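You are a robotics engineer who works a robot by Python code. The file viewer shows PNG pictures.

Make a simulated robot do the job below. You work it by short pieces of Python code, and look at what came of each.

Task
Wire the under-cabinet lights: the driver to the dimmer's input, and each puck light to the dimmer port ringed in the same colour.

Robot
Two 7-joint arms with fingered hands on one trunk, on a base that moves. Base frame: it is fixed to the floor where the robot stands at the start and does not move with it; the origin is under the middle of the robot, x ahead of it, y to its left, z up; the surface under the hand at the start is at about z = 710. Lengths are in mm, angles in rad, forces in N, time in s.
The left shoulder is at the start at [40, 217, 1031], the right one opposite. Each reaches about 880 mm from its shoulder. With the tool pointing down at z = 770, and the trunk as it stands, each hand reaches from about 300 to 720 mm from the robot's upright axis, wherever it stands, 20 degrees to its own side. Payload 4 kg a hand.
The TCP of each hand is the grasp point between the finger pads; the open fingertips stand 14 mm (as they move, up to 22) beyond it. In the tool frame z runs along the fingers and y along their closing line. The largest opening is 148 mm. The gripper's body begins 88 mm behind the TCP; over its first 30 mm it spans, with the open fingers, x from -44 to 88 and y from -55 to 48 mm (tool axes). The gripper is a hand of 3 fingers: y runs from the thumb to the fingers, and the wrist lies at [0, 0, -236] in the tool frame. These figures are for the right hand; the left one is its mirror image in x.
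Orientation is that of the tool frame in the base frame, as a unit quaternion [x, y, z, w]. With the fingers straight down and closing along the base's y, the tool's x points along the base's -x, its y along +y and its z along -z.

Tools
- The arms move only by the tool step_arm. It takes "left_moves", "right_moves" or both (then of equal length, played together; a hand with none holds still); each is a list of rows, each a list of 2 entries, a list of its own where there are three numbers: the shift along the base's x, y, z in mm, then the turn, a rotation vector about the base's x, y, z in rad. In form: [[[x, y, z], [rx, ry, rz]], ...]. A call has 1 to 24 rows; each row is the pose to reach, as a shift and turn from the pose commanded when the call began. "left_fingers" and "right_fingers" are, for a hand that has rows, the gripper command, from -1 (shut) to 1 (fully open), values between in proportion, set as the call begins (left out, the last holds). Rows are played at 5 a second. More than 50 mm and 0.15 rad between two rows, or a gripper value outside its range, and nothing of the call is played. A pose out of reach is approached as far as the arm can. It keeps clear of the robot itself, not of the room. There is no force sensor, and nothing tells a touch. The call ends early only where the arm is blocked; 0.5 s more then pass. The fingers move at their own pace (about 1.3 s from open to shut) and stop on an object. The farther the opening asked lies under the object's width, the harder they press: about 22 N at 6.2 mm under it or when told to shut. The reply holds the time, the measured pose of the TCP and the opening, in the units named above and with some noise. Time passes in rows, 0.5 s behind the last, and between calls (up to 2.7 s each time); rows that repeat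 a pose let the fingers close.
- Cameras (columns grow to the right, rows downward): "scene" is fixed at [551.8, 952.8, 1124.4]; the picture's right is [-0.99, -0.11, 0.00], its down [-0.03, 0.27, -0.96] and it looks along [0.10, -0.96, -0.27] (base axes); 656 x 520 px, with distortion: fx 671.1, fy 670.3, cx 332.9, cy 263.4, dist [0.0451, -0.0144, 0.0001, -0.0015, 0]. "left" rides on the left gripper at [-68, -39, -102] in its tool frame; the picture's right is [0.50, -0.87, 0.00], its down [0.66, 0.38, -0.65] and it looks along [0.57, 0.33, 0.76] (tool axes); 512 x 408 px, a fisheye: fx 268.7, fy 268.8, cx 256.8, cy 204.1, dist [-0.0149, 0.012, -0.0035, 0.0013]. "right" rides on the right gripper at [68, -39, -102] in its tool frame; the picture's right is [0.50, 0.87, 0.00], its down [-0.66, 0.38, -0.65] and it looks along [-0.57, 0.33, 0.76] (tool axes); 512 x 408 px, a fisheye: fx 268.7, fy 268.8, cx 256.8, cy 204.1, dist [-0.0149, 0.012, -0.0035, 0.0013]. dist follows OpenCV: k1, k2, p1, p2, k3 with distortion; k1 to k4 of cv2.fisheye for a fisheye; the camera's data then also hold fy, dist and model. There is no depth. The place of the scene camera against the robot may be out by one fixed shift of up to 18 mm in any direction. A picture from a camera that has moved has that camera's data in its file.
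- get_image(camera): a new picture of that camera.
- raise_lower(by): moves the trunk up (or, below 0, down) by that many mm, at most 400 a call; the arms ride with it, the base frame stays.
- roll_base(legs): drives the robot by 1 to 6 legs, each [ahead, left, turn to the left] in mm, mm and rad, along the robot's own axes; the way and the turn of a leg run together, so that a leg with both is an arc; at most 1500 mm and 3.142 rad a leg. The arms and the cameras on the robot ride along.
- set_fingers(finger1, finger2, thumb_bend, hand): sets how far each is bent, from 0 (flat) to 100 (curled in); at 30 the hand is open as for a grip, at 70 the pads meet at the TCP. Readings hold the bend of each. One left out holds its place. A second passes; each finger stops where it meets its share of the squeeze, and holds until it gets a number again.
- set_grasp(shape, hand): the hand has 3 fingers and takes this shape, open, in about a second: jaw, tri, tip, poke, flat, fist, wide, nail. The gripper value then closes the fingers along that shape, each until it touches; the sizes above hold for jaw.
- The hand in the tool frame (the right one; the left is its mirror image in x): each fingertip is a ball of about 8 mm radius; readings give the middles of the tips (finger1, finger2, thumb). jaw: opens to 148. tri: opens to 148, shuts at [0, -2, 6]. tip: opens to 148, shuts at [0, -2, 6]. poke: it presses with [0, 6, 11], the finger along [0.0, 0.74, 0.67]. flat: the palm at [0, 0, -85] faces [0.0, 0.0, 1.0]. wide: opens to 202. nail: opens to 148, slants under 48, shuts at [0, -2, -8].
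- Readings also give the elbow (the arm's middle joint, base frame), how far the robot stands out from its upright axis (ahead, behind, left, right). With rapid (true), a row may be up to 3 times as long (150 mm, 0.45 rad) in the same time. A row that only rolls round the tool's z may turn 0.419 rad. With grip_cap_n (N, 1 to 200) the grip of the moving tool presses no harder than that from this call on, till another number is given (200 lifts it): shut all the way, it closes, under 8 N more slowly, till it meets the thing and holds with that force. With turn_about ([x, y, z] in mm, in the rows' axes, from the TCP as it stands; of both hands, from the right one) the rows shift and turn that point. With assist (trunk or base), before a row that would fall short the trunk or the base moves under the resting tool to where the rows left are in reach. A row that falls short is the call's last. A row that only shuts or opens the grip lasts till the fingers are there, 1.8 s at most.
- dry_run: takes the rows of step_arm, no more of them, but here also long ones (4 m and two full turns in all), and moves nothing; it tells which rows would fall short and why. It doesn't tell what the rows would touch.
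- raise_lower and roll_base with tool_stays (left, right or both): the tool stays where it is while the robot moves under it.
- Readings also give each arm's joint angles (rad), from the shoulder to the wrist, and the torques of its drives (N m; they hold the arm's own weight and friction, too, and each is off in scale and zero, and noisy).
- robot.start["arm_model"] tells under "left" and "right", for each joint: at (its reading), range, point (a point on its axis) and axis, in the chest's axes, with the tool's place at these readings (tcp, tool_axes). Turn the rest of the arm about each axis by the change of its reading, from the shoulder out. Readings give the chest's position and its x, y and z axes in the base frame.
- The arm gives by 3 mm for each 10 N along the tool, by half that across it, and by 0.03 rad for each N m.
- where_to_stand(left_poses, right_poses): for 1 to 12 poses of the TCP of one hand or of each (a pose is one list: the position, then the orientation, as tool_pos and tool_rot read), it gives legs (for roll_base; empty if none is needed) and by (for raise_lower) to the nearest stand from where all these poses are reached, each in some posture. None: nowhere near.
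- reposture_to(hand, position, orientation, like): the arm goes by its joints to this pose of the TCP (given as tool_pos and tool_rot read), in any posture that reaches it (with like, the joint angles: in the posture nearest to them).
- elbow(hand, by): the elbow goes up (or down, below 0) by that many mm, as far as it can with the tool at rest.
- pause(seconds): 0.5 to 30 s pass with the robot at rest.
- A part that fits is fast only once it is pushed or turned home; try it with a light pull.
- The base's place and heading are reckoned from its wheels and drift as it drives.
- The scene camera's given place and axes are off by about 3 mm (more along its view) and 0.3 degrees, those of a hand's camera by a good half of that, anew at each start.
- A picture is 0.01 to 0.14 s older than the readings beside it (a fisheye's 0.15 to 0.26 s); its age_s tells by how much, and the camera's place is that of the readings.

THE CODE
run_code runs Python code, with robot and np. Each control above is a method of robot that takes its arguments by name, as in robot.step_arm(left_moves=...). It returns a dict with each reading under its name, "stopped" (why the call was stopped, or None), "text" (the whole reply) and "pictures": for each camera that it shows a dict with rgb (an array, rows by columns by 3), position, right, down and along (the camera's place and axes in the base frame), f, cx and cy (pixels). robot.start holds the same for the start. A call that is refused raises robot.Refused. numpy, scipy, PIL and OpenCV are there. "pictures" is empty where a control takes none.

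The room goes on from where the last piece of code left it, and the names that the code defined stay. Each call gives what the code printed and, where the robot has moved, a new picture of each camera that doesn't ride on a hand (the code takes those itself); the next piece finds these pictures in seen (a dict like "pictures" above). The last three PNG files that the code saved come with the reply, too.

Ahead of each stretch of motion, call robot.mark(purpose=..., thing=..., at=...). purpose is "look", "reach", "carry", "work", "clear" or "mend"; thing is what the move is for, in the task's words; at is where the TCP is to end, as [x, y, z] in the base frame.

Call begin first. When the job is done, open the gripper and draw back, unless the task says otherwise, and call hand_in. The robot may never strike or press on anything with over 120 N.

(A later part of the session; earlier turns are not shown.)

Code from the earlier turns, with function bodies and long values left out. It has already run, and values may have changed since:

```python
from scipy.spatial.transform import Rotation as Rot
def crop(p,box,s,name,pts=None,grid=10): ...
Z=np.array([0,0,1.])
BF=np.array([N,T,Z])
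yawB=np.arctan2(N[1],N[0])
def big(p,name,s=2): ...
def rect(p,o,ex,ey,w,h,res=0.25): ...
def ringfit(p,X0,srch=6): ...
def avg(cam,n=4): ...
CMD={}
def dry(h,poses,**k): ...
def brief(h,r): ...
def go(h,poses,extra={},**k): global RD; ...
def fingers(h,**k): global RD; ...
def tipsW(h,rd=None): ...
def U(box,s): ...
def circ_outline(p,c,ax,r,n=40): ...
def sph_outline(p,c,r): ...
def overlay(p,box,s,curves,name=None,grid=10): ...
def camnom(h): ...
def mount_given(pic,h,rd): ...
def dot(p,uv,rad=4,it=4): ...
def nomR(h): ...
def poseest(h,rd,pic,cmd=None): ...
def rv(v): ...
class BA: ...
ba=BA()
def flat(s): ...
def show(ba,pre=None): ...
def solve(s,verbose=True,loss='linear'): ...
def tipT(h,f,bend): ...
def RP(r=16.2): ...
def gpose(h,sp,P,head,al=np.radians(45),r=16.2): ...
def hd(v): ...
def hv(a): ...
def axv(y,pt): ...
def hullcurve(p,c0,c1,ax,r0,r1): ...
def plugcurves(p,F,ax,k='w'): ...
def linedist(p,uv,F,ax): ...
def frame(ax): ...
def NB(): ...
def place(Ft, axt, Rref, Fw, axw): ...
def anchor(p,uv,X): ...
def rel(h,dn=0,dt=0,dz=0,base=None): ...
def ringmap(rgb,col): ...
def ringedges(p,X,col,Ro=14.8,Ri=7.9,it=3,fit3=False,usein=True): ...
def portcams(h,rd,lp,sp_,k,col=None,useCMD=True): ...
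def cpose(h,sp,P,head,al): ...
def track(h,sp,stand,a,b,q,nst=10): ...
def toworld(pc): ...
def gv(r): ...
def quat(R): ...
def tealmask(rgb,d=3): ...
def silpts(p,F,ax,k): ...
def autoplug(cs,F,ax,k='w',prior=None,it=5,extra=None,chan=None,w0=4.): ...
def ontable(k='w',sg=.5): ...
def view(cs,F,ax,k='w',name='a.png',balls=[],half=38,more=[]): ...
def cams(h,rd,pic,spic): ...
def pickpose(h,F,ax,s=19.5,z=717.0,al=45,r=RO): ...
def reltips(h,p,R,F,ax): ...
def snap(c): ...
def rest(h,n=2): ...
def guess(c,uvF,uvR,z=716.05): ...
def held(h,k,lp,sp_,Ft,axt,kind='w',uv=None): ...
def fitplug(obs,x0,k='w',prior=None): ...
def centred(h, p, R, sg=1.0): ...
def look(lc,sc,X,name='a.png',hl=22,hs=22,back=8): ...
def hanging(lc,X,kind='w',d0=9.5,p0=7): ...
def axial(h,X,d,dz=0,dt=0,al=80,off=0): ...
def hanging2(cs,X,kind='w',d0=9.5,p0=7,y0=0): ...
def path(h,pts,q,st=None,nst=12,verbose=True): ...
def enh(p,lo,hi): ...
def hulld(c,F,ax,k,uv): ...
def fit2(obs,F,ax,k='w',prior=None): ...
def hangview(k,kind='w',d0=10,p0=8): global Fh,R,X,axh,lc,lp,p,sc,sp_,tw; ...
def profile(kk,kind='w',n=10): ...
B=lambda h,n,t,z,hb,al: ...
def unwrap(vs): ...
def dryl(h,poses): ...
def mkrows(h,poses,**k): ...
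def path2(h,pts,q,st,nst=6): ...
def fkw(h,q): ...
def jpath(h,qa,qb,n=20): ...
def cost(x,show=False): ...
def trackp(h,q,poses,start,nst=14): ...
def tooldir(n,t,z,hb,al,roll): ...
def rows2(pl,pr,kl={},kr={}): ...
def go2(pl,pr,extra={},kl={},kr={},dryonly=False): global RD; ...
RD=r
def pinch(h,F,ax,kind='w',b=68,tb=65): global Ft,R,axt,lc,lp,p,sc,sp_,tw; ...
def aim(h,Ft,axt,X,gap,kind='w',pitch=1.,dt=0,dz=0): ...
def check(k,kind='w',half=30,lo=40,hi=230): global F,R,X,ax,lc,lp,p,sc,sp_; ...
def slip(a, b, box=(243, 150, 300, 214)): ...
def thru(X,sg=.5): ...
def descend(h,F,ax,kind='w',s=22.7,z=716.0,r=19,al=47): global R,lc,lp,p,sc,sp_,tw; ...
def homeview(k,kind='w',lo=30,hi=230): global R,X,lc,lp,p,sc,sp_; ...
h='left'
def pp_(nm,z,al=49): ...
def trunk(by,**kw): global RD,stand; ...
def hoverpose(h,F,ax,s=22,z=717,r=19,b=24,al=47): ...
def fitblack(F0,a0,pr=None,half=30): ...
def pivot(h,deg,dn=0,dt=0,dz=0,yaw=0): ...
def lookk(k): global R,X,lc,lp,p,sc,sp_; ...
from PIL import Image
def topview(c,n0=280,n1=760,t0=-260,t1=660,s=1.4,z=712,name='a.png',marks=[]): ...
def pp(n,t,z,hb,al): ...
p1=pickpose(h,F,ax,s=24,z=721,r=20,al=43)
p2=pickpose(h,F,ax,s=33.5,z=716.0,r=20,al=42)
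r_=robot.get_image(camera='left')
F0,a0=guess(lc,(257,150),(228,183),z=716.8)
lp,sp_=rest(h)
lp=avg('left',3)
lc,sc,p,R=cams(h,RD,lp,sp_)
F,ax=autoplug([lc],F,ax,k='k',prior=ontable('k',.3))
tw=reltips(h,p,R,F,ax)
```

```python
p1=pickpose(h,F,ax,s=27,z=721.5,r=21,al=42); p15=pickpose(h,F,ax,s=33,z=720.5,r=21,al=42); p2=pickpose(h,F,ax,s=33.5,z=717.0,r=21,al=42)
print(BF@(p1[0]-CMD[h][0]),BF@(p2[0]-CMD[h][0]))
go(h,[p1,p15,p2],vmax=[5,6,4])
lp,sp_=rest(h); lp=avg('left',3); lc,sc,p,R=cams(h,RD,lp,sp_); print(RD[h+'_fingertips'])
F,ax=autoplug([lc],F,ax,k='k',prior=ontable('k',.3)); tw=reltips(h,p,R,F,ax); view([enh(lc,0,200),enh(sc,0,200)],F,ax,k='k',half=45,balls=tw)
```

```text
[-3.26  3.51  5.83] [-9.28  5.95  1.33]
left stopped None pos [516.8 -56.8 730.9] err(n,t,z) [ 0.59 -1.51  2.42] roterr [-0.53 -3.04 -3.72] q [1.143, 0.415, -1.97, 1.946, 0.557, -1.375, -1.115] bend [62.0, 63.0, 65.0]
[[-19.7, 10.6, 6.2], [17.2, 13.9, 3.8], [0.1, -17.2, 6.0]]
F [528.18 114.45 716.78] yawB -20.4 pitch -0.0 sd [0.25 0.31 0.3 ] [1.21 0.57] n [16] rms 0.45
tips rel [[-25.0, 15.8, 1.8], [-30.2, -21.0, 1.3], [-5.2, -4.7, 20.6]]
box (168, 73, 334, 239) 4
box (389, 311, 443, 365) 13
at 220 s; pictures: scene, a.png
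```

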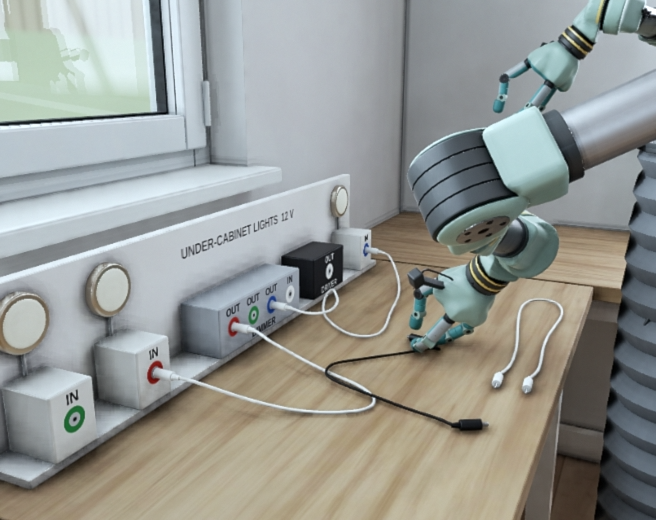

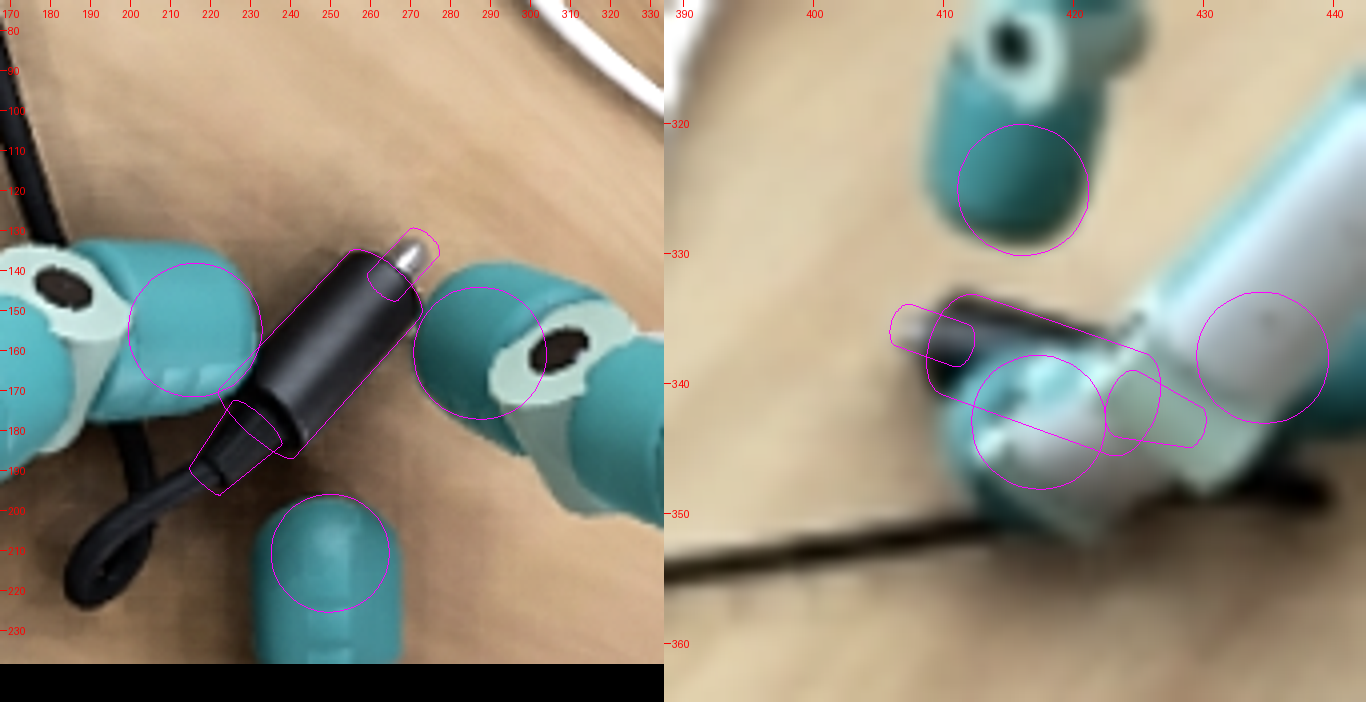

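```python
p0,R0=CMD[h]
go(h,[(p0+Z*4-ax*2,R0),(p0+Z*3.5-ax*7.5,R0),(p0+Z*.3-ax*8,R0)],vmax=[5,6,4])
lp,sp_=rest(h); lp=avg('left',3); lc,sc,p,R=cams(h,RD,lp,sp_); print(RD[h+'_fingertips'])
try: F,ax=autoplug([lc],F,ax,k='k',prior=ontable('k',.3))
except Exception as e: print(e)
tw=reltips(h,p,R,F,ax); view([enh(lc,0,200),enh(sc,0,200)],F,ax,k='k',half=45,balls=tw)
```

```text
left stopped None pos [509.9 -52.  731.5] err(n,t,z) [-0.01 -2.05  2.71] roterr [-1.82 -1.69 -4.37] q [1.134, 0.426, -1.969, 1.974, 0.555, -1.4, -1.103] bend [62.0, 64.0, 65.0]
[[-19.7, 10.6, 6.2], [16.4, 15.6, 3.8], [0.1, -17.2, 6.0]]
F [525.47 118.27 716.7 ] yawB -16.8 pitch 0.0 sd [0.16 0.3  0.32] [0.83 0.57] n [23] rms 0.56
tips rel [[-29.1, 14.1, 2.2], [-37.7, -21.4, 0.6], [-10.5, -7.6, 21.0]]
box (172, 64, 336, 228) 4
box (390, 312, 444, 366) 13
at 221 s; pictures: scene, a.png
```

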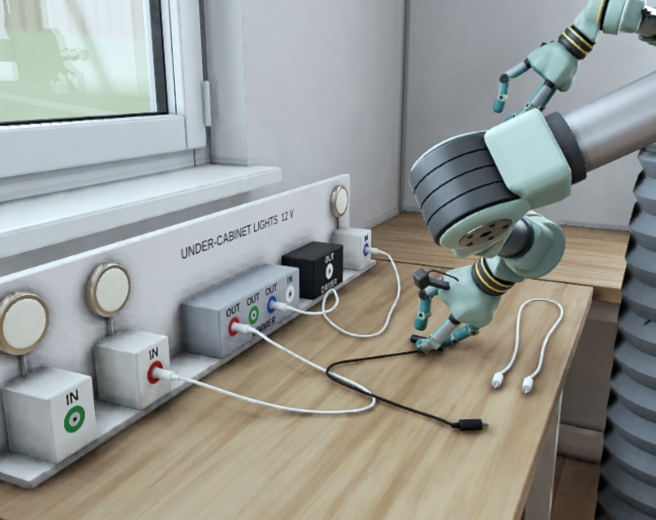

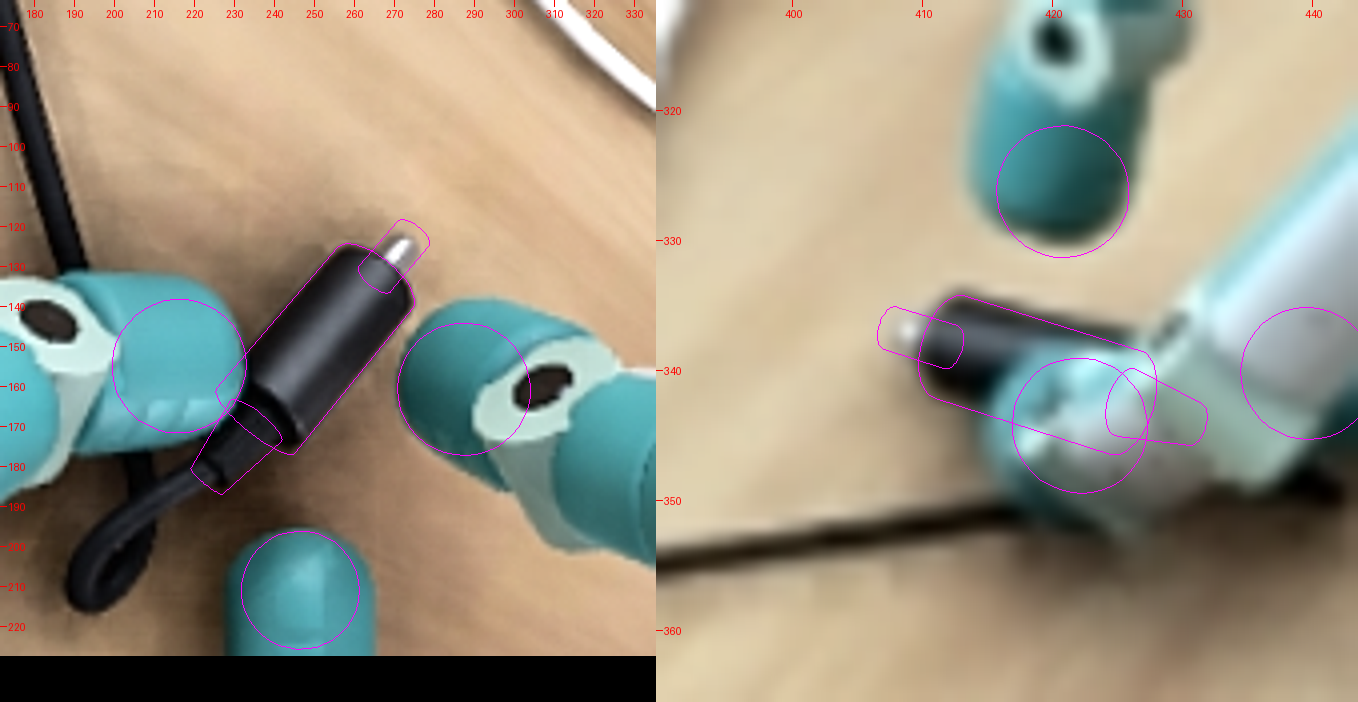

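```python
p2=pickpose(h,F,ax,s=38,z=717.5,r=21,al=39); p1=(p2[0]+Z*4.5+ax*1.5,p2[1]); p0,R0=CMD[h]
print(BF@(p2[0]-p0))
go(h,[(p0+Z*4.5,R0),p1,p2],vmax=[5,6,4])
lp,sp_=rest(h); lp=avg('left',3); lc,sc,p,R=cams(h,RD,lp,sp_); print(RD[h+'_fingertips'])
try: F,ax=autoplug([lc],F,ax,k='k',prior=ontable('k',.3))
except Exception as e: print(e)
tw=reltips(h,p,R,F,ax); view([enh(lc,0,200),enh(sc,0,200)],F,ax,k='k',half=45,balls=tw)
```

```text
[-5.09  6.26 -0.02]
left stopped None pos [508.4 -43.9 731.1] err(n,t,z) [ 0.98 -1.17  2.33] roterr [-4.14 -0.06  1.34] q [1.126, 0.408, -1.936, 1.981, 0.677, -1.511, -1.033] bend [63.0, 64.0, 65.0]
[[-19.1, 10.0, 5.0], [14.8, 15.6, 4.4], [0.1, -17.2, 6.0]]
F [517.63 123.62 716.8 ] yawB -17.6 pitch -0.0 sd [0.3 0.3 0.3] [1.15 0.57] n [14] rms 0.33
tips rel [[-28.9, 15.1, 3.3], [-33.1, -18.9, 0.3], [-6.9, -3.8, 19.7]]
box (174, 71, 338, 235) 4
box (392, 313, 448, 369) 12
at 223 s; pictures: scene, a.png
```

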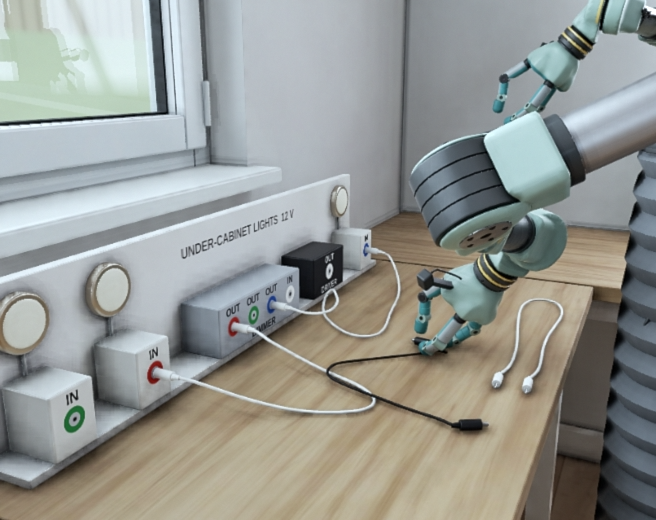

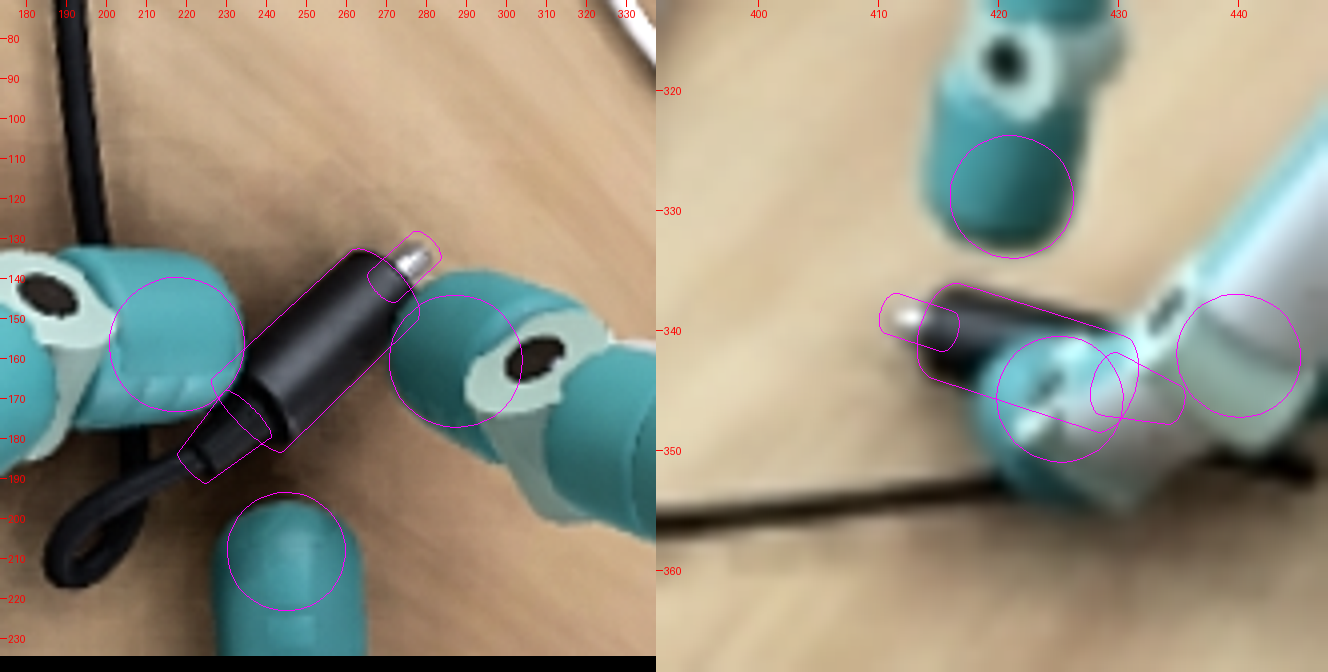

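```python
fingers(h,finger1=69,finger2=69,thumb_bend=65)
lp,sp_=rest(h); lp=avg('left',4); lc,sc,p,R=cams(h,RD,lp,sp_); print(RD[h+'_fingertips'])
big(lp,'b.png')
try: F,ax=autoplug([lc],F+ax*2,ax,k='k',prior=ontable('k',.5))
except Exception as e: print(e)
tw=reltips(h,p,R,F,ax); view([enh(lc,0,200),enh(sc,0,200)],F,ax,k='k',half=45,balls=tw)
```

```text
[70.0, 66.0, 65.0] [[-6.6, 3.7, 6.2], [15.1, 6.4, 4.8], [0.1, -17.2, 6.0]] None
[[-6.6, 3.7, 6.2], [15.1, 6.4, 4.8], [0.1, -17.2, 6.0]]
F [519.72 123.58 716.8 ] yawB -18.1 pitch -0.0 sd [53372843.68       -0.          0.5 ] [98933287.36        0.57] n [1] rms 0.0
tips rel [[-26.2, 2.1, 4.2], [-28.7, -19.7, 3.6], [-9.9, -4.3, 17.5]]
box (179, 66, 345, 232) 4
box (392, 314, 446, 368) 13
at 224 s; pictures: scene, b.png, a.png
```

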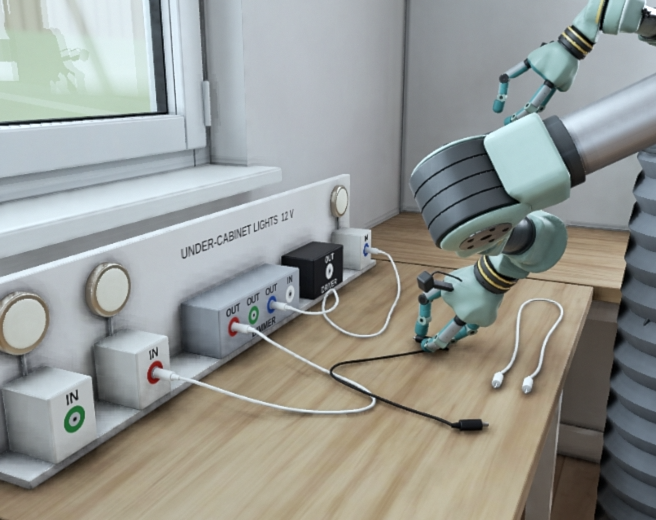

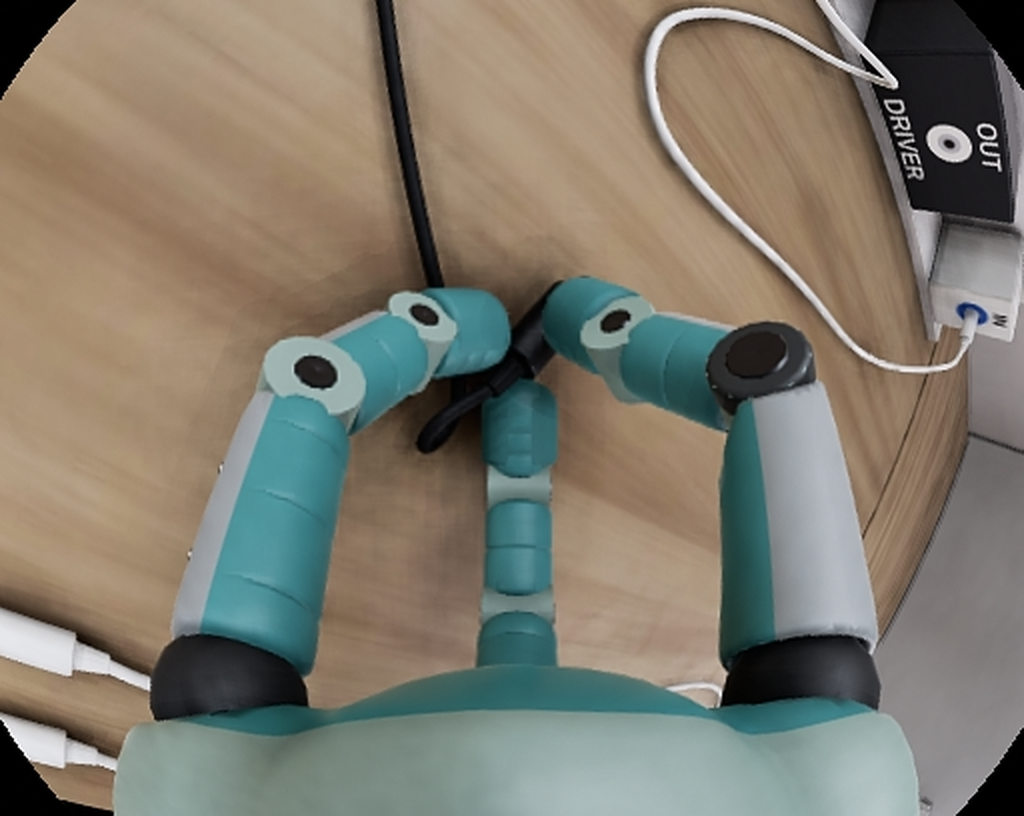

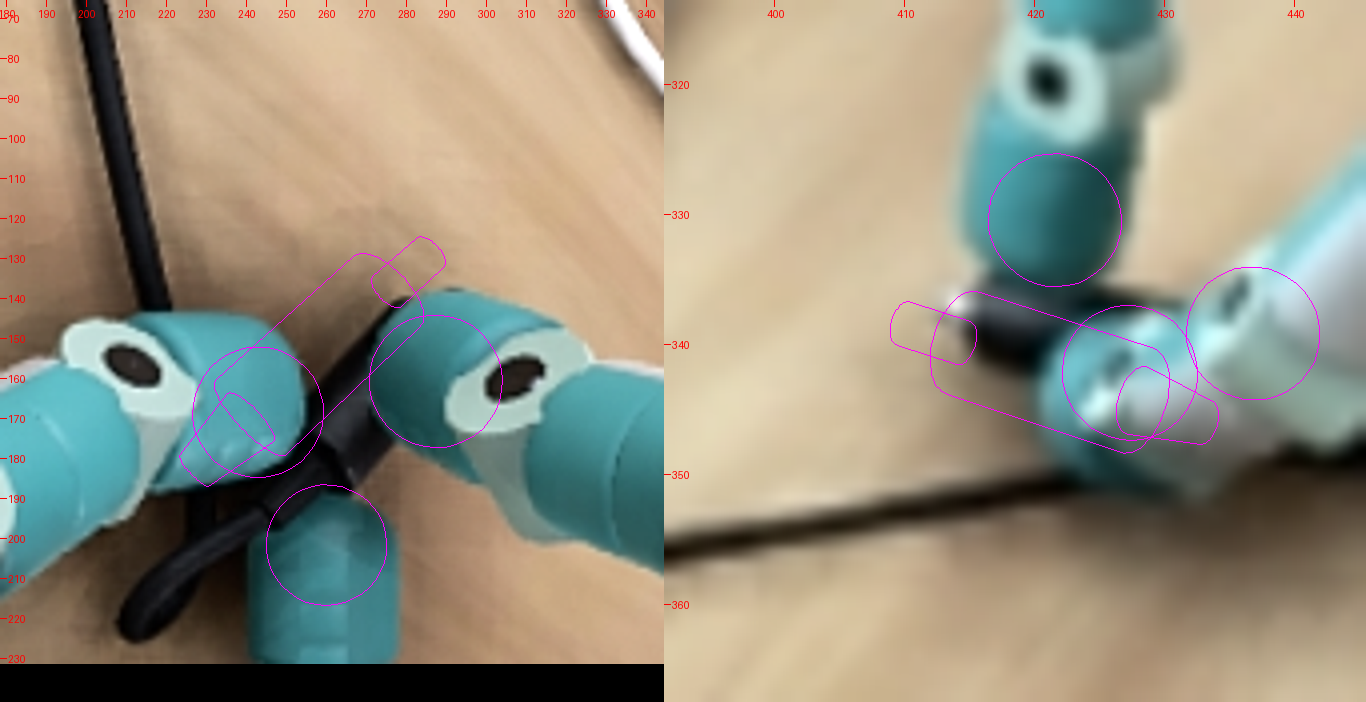

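```python
lp=avg('left',6); sp_=avg('scene',10); lc,sc,p,R=cams(h,RD,lp,sp_)
i1=crop(enh(lc,0,130),(220,130,300,210),9,None,grid=5); i2=crop(enh(sc,0,200),(405,322,441,358),20,None,grid=5)
W=Image.new('RGB',(1440,720)); W.paste(i1,(0,0)); W.paste(i2,(720,0)); W.save('b.png')
F0,a0=guess(lc,(290,150),(261,182),z=716.8); print(BF@F0,np.degrees(hd(a0)-yawB))
tw=reltips(h,p,R,F0,a0); view([enh(lc,0,130),enh(sc,0,200)],F0,a0,k='k',half=35,balls=tw)
```

```text
[520.42 110.97 716.8 ] -14.187343105037899
tips rel [[-29.7, 15.9, 4.2], [-33.7, -5.6, 3.6], [-13.9, 8.5, 17.5]]
box (217, 101, 339, 223) 6
box (400, 317, 442, 359) 17
at 224 s; pictures: b.png, a.png
```

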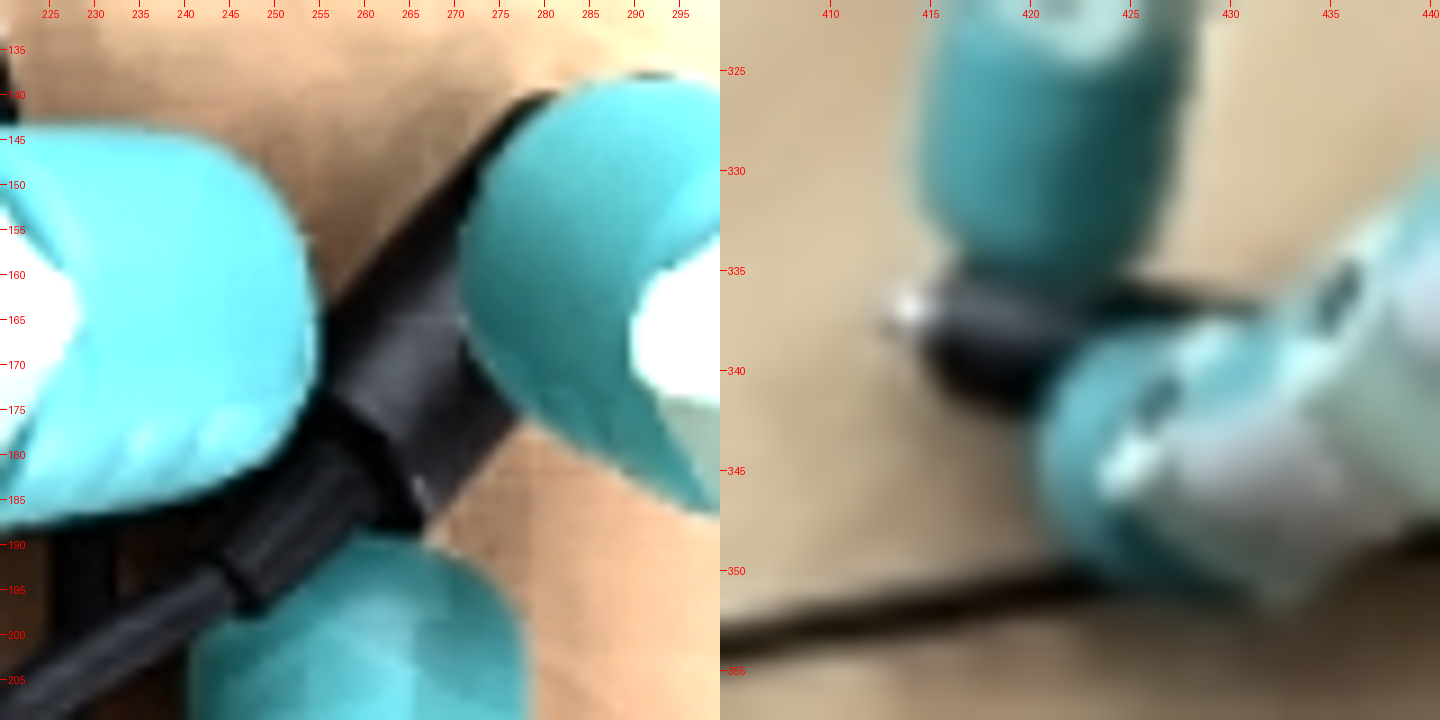

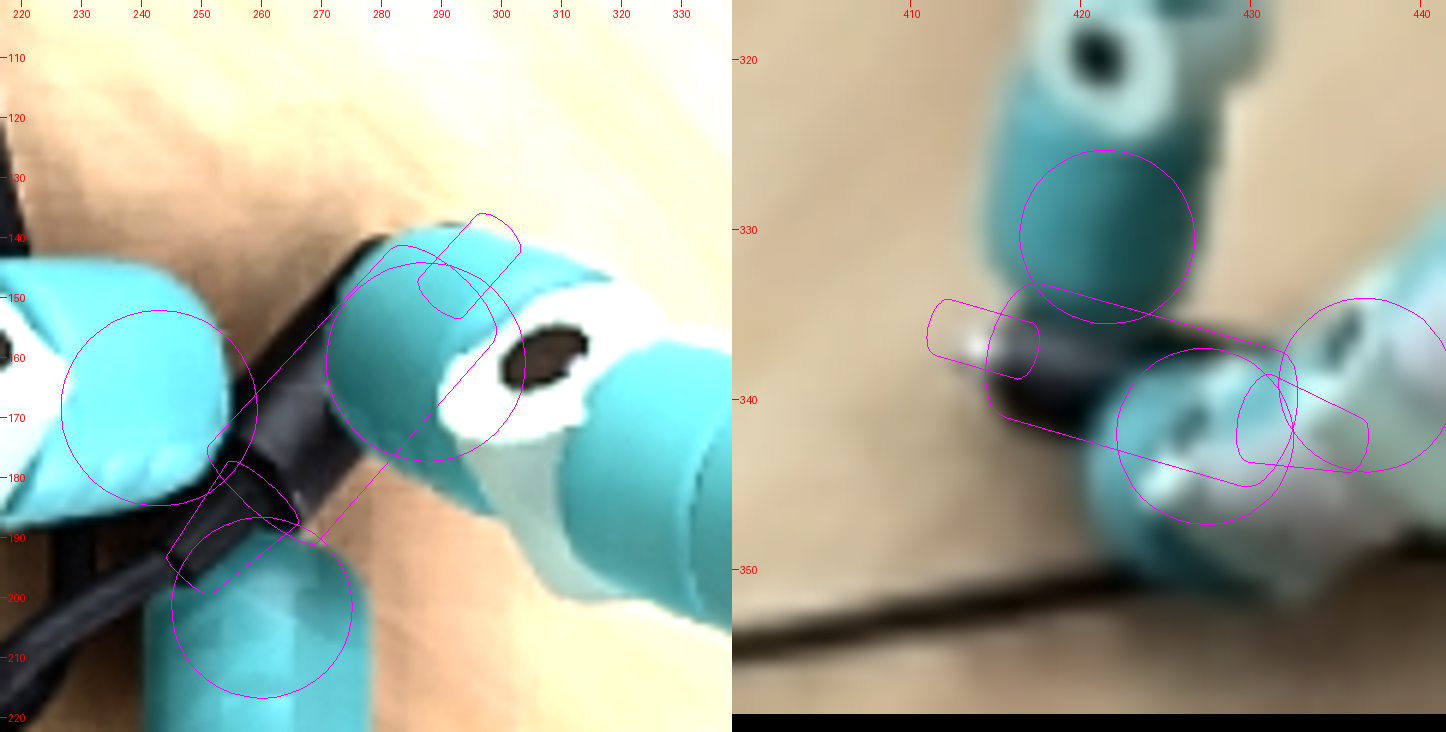

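```python
u1=U((220,130),9); u2=U((405,322),20)
obs=[(lc,'sil',np.array(u1(*q)),.5) for q in [(340,298),(430,198),(510,110),(548,92),(440,515),(515,430)]]+[(lc,'e',np.array(u1(238,590)),1.)]+[(sc,'sil',np.array(u2(q[0]-720,q[1])),.6) for q in [(990,412),(1180,284),(1230,292),(925,360)]]
F,ax=fit2(obs,F0,a0,k='k',prior=lambda x:np.r_[(x[2]-717.3)/1.5,x[4]/.08])
tw=reltips(h,p,R,F,ax); view([enh(lc,0,130),enh(sc,0,200)],F,ax,k='k',half=35,balls=tw)
Ft=R.T@(F-p); axt=R.T@ax; print(Ft,axt)
```

```text
F [519.37 114.13 717.02] yawB -16.6 pitch -5.3 sd [0.35 0.56 0.76] [1.57 2.23] res [-1.1  0.1 -0.2  0.1  0.2 -0.4 -0.7 -0.2 -0.2  0.1  0.3 -0.7 -0.2 -1.2]
tips rel [[-28.7, 11.9, 1.3], [-31.7, -9.8, 0.5], [-13.9, 5.1, 16.0]]
box (213, 98, 337, 222) 6
box (400, 317, 442, 359) 17
[  5.19 -16.01  27.21] [-0.   -0.72  0.7 ]
at 224 s; pictures: a.png
```

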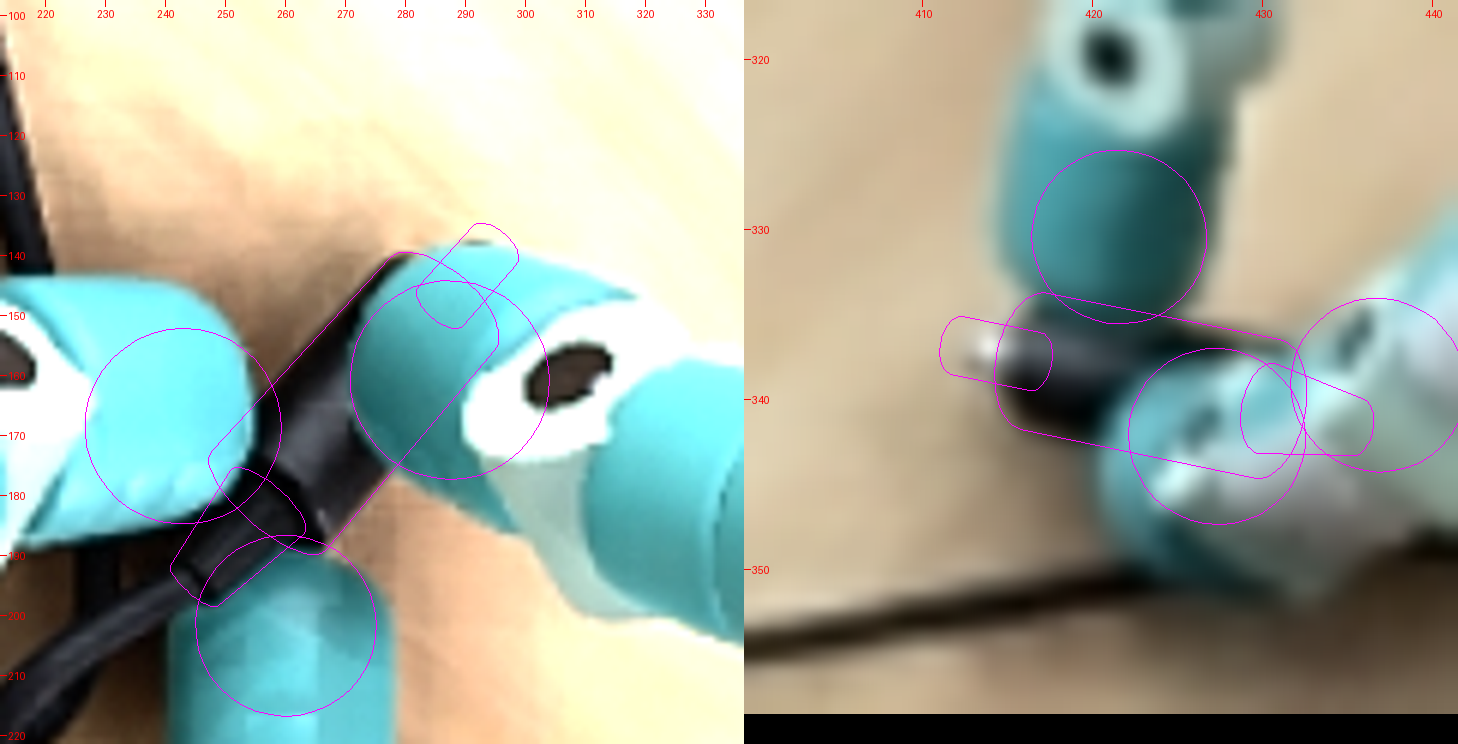

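```python
X=ba.point('Din'); k='Din'
p0,R0=CMD[h]
pe=aim(h,Ft,axt,X,12,'k',pitch=0); pm=aim(h,Ft,axt,X,45,'k',pitch=0,dz=14); pm0=aim(h,Ft,axt,X,130,'k',pitch=0,dz=14)
Rm=Rot.from_matrix(np.array([R0,pe[1]])).mean().as_matrix()
poses=[(p0+Z*10,R0),(p0+Z*32+NB()*12,R0),(pm0[0],Rm),pm,pe]
print([ (BF@q[0]).round() for q in poses]); dryl(h,poses)
robot.mark(purpose='carry',thing='black lead plug to the dimmer input',at=[float(v) for v in pe[0]])
go(h,poses,vmax=[8,18,32,30,14])
check('Din','k',lo=0,hi=200); print(RD[h+'_fingertips']); big(lp,'c.png')
```

```text
[array([493., 128., 739.]), array([505., 128., 761.]), array([575., 129., 784.]), array([660., 129., 784.]), array([693., 129., 770.])]
every row is in reach
left stopped None pos [ 696.6 -108.3  771. ] err(n,t,z) [-0.07 -0.75  0.71] roterr [-1.87 -1.66 -0.62] q [1.241, 0.204, -1.798, 1.314, 0.815, -1.241, -1.229] bend [69.0, 68.0, 65.0]
ring [305.   124.14] [14.5  7.9] 56 0.08
cam shift [-0.18 -0.38  0.09]
tip-port [-12.53  -1.04   0.65]
box (222, 107, 328, 213) 7
box (289, 278, 323, 312) 21
b boxes [268 102] 12 [277 276] 20
[[-9.1, 4.9, 6.2], [14.5, 1.3, 5.7], [0.1, -17.2, 6.0]]
at 227 s; pictures: scene, a.png, b.png, c.png
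```

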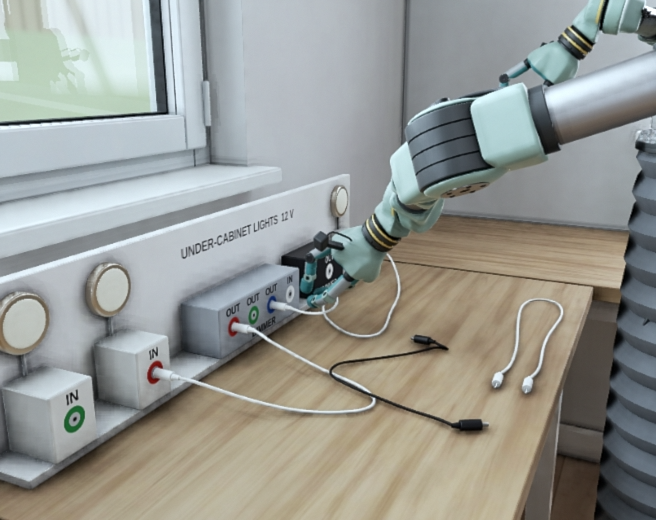

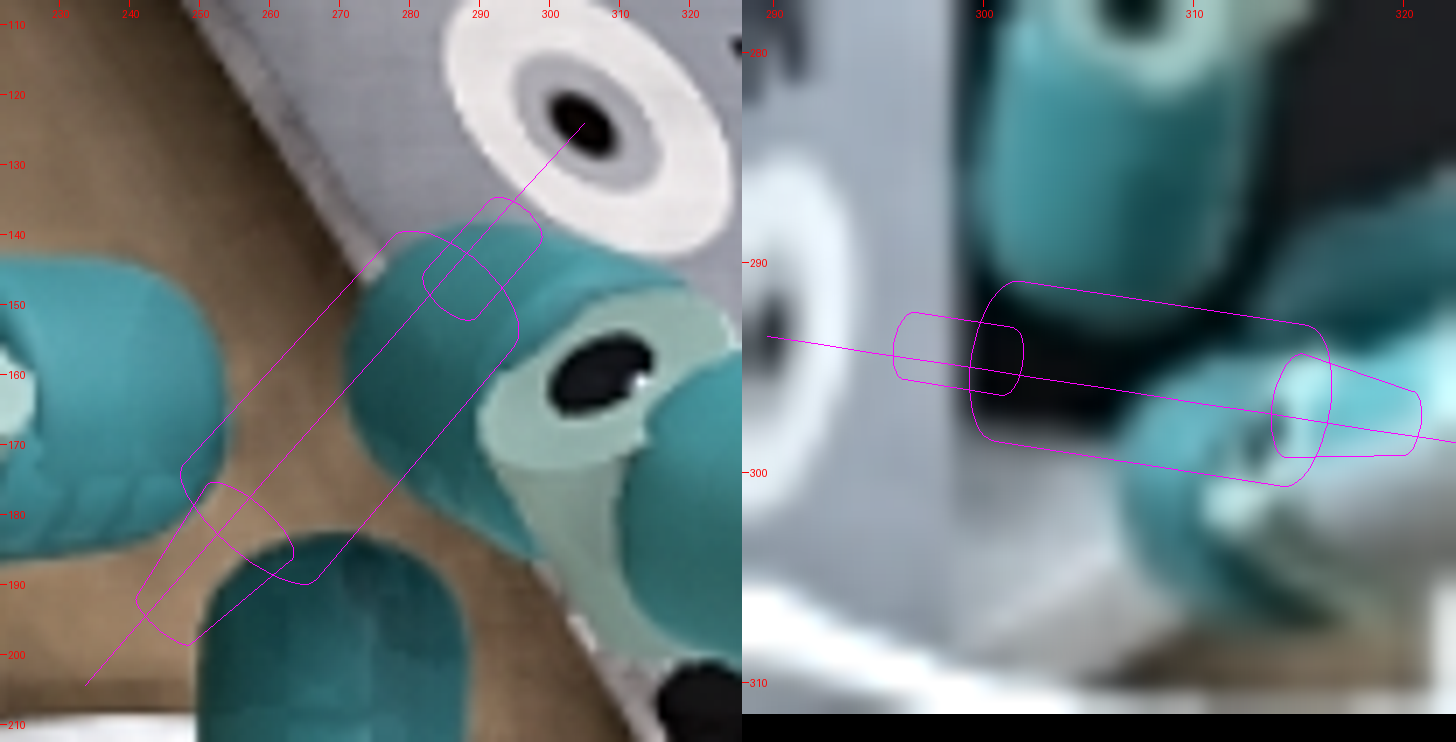

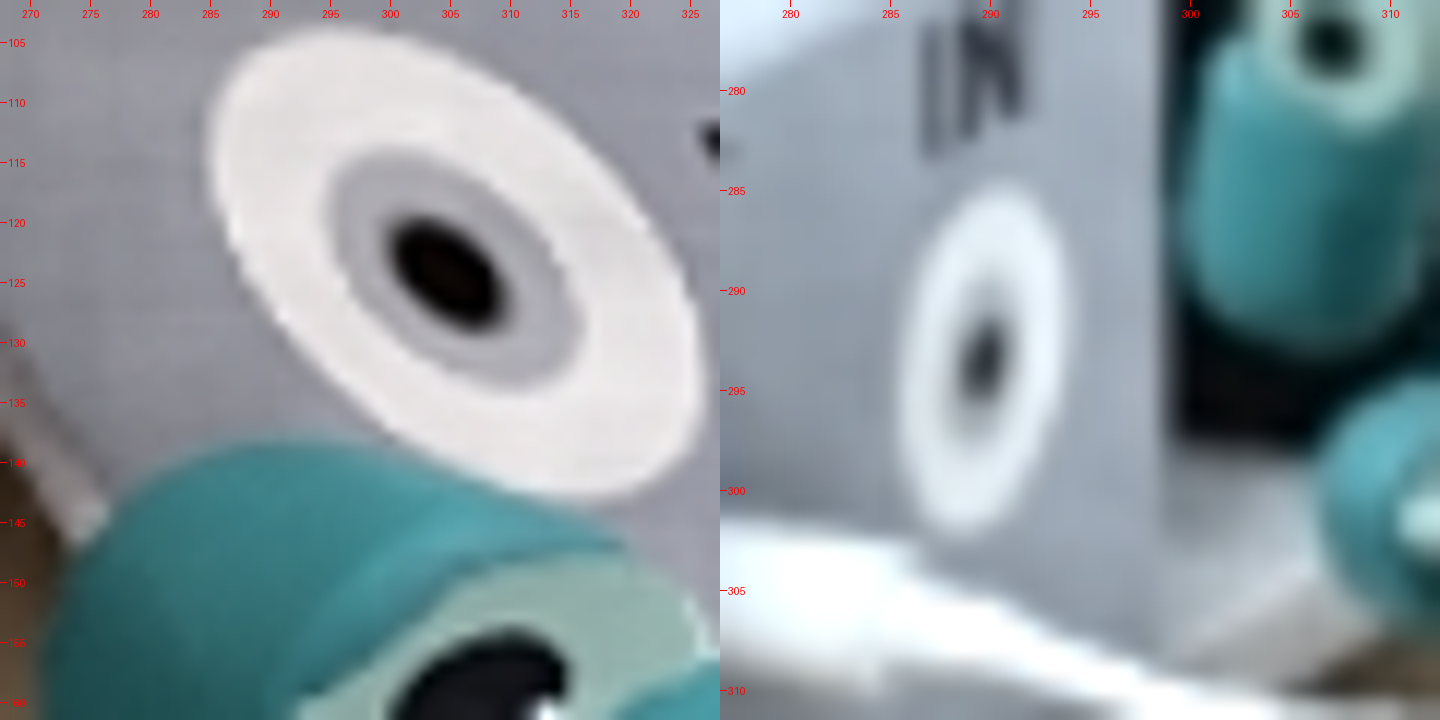

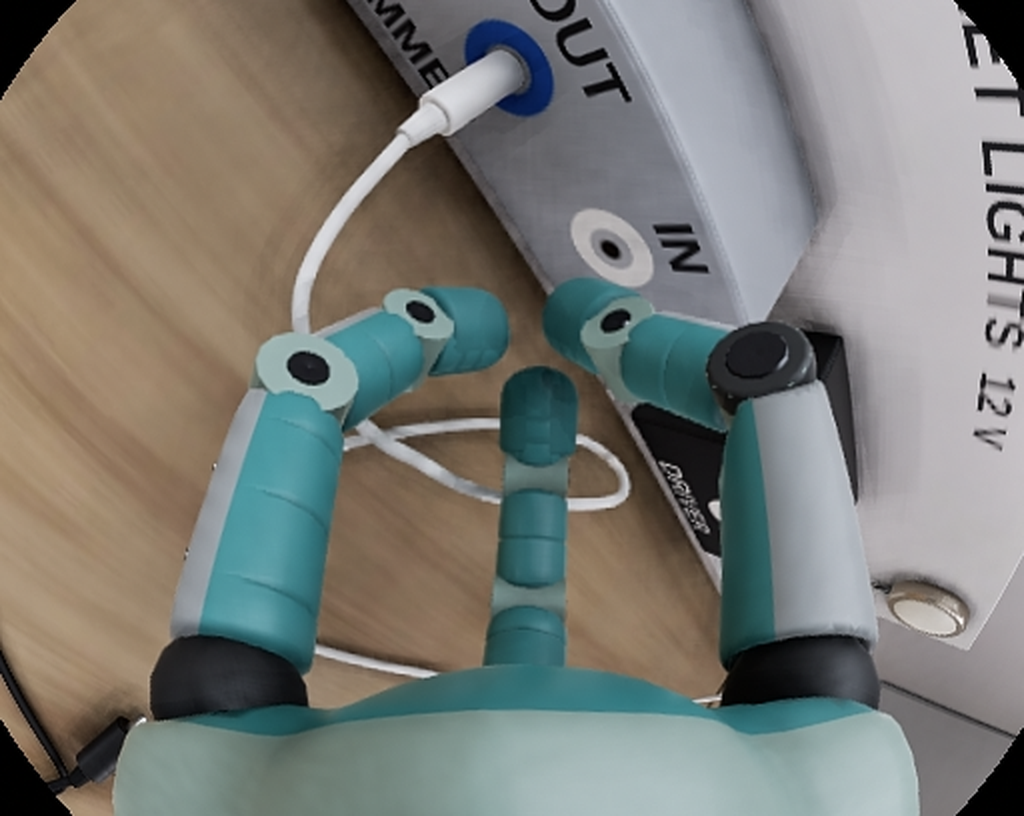

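```python
sp_=avg('scene',12); sc=ba.cam('scene',sp_)
crop(enh(sc,0,220),(395,318,465,364),20,'b.png',grid=5)
topview(sc,n0=400,n1=680,t0=0,t1=400,s=3,z=714,name='c.png')
```

```text
at 227 s; pictures: b.png, c.png
```

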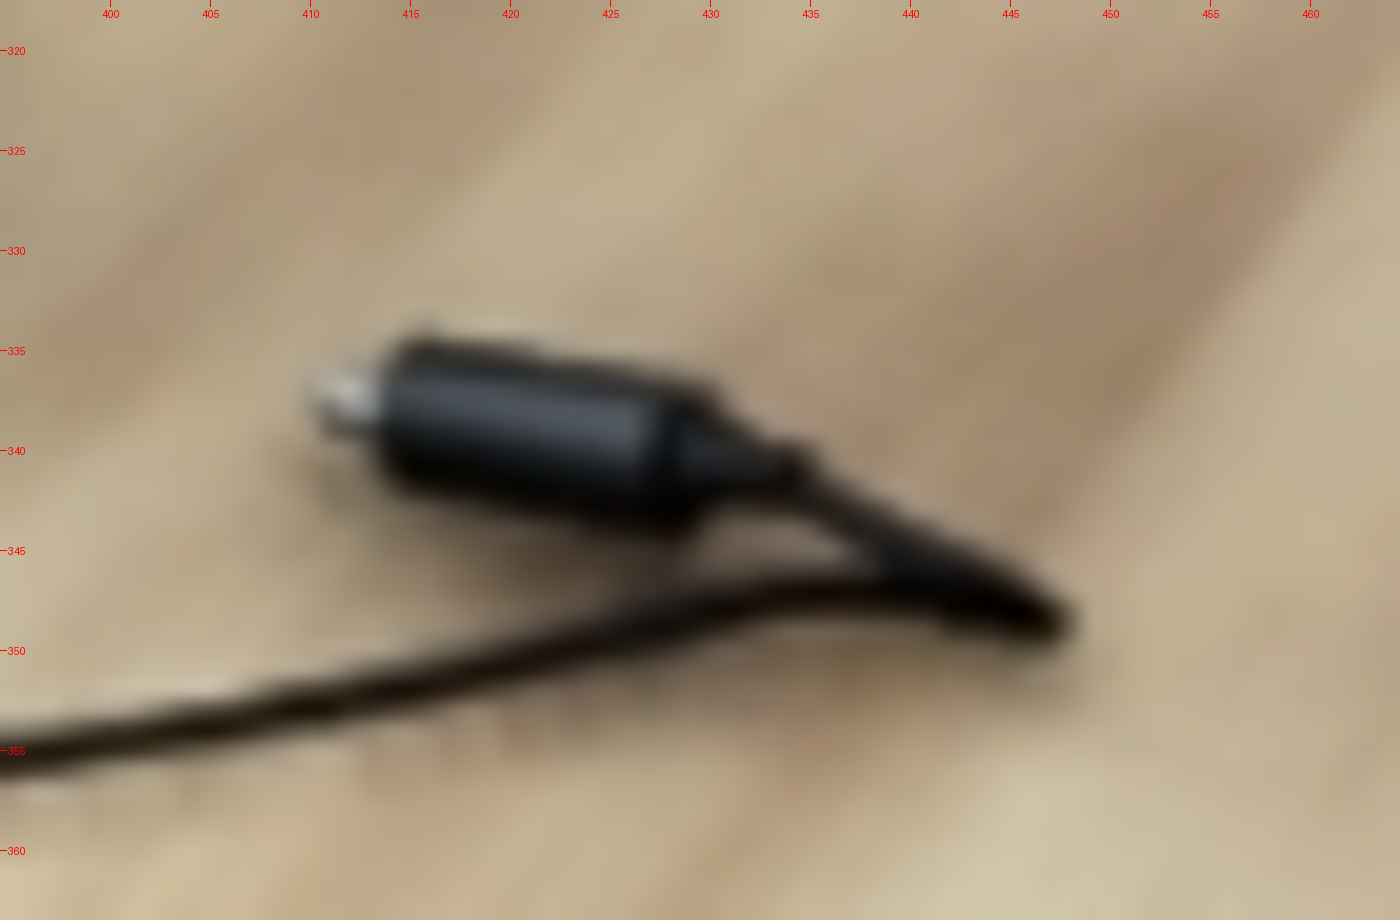

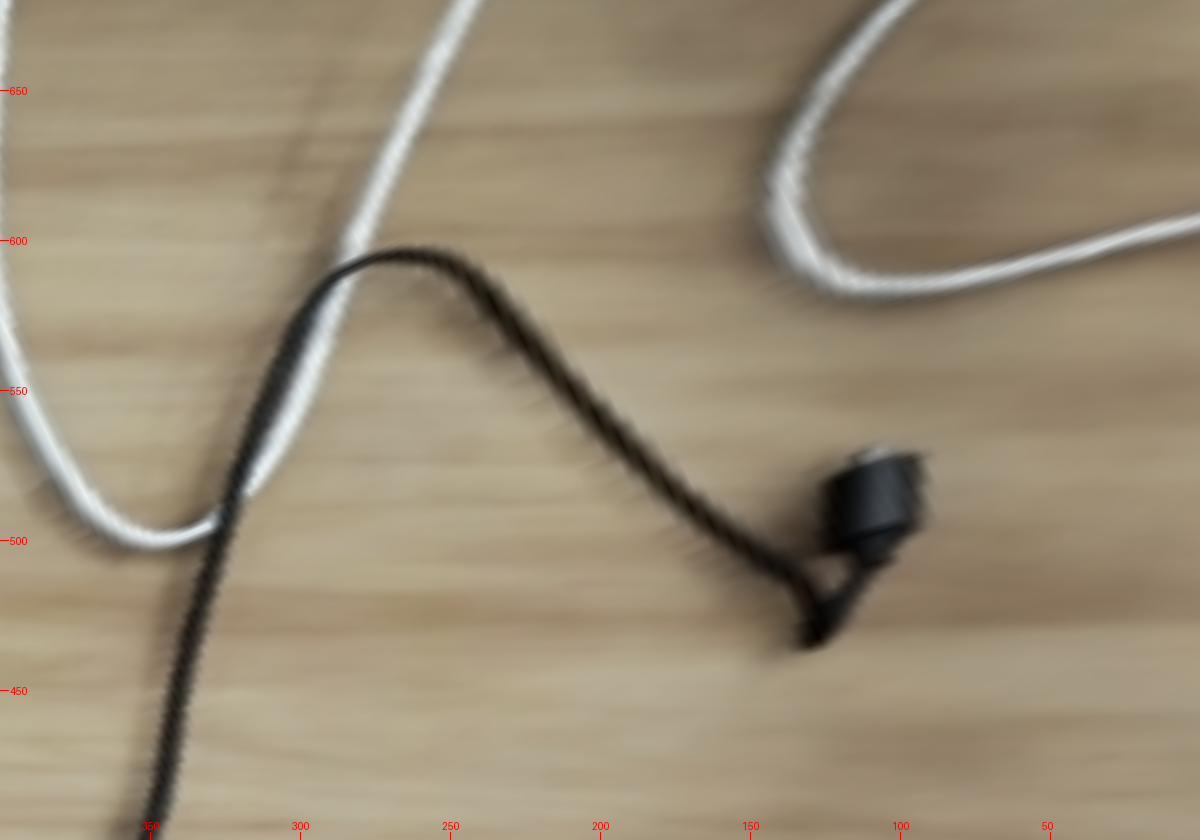

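```python
F,ax=guess(sc,(414.2,338.2),(428.6,340.6),z=716.8); ax=axv(yawB+np.radians(-17),0); print(BF@F)
hv_=hoverpose(h,F,ax,s=35,z=718.5,r=18,b=24,al=37)
p0,R0=CMD[h]
poses=[(p0-NB()*40+Z*14,R0),(hv_[0]+Z*28+NB()*45,hv_[1]),hv_]
robot.mark(purpose='mend',thing='black lead plug, to be picked up again by its neck',at=[float(v) for v in hv_[0]])
go(h,poses,extra={'left_fingers':gv(18)},vmax=[30,40,25])
lp,sp_=rest(h); lp=avg('left',4); lc,sc,p,R=cams(h,RD,lp,sp_); print(RD[h+'_fingertips'])
big(lp,'b.png')
try: F,ax=autoplug([lc],F,ax,k='k',prior=ontable('k',.3))
except Exception as e: print(e)
tw=reltips(h,p,R,F,ax); view([enh(lc,0,200),enh(sc,0,200)],F,ax,k='k',half=45,balls=tw)
```

```text
[522.44 117.05 716.8 ]
left stopped None pos [495.  -36.  747.8] err(n,t,z) [ 0.44 -0.6  -0.08] roterr [ 1.19 -1.84  5.24] q [1.145, 0.421, -1.918, 2.058, 0.766, -1.593, -1.012] bend [65.0, 65.0, 65.0]
[[-15.6, 9.0, 5.5], [14.5, 7.9, 6.5], [-0.7, -17.7, 6.0]]
F [521.68 114.15 716.74] yawB -10.8 pitch -0.1 sd [0.16 0.29 0.3 ] [0.87 0.57] n [24] rms 0.43
tips rel [[-47.4, 23.4, 21.1], [-49.0, -6.7, 20.9], [-27.5, 6.3, 36.8]]
box (203, 66, 343, 206) 5
box (393, 312, 447, 366) 13
at 230 s; pictures: scene, b.png, a.png
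```

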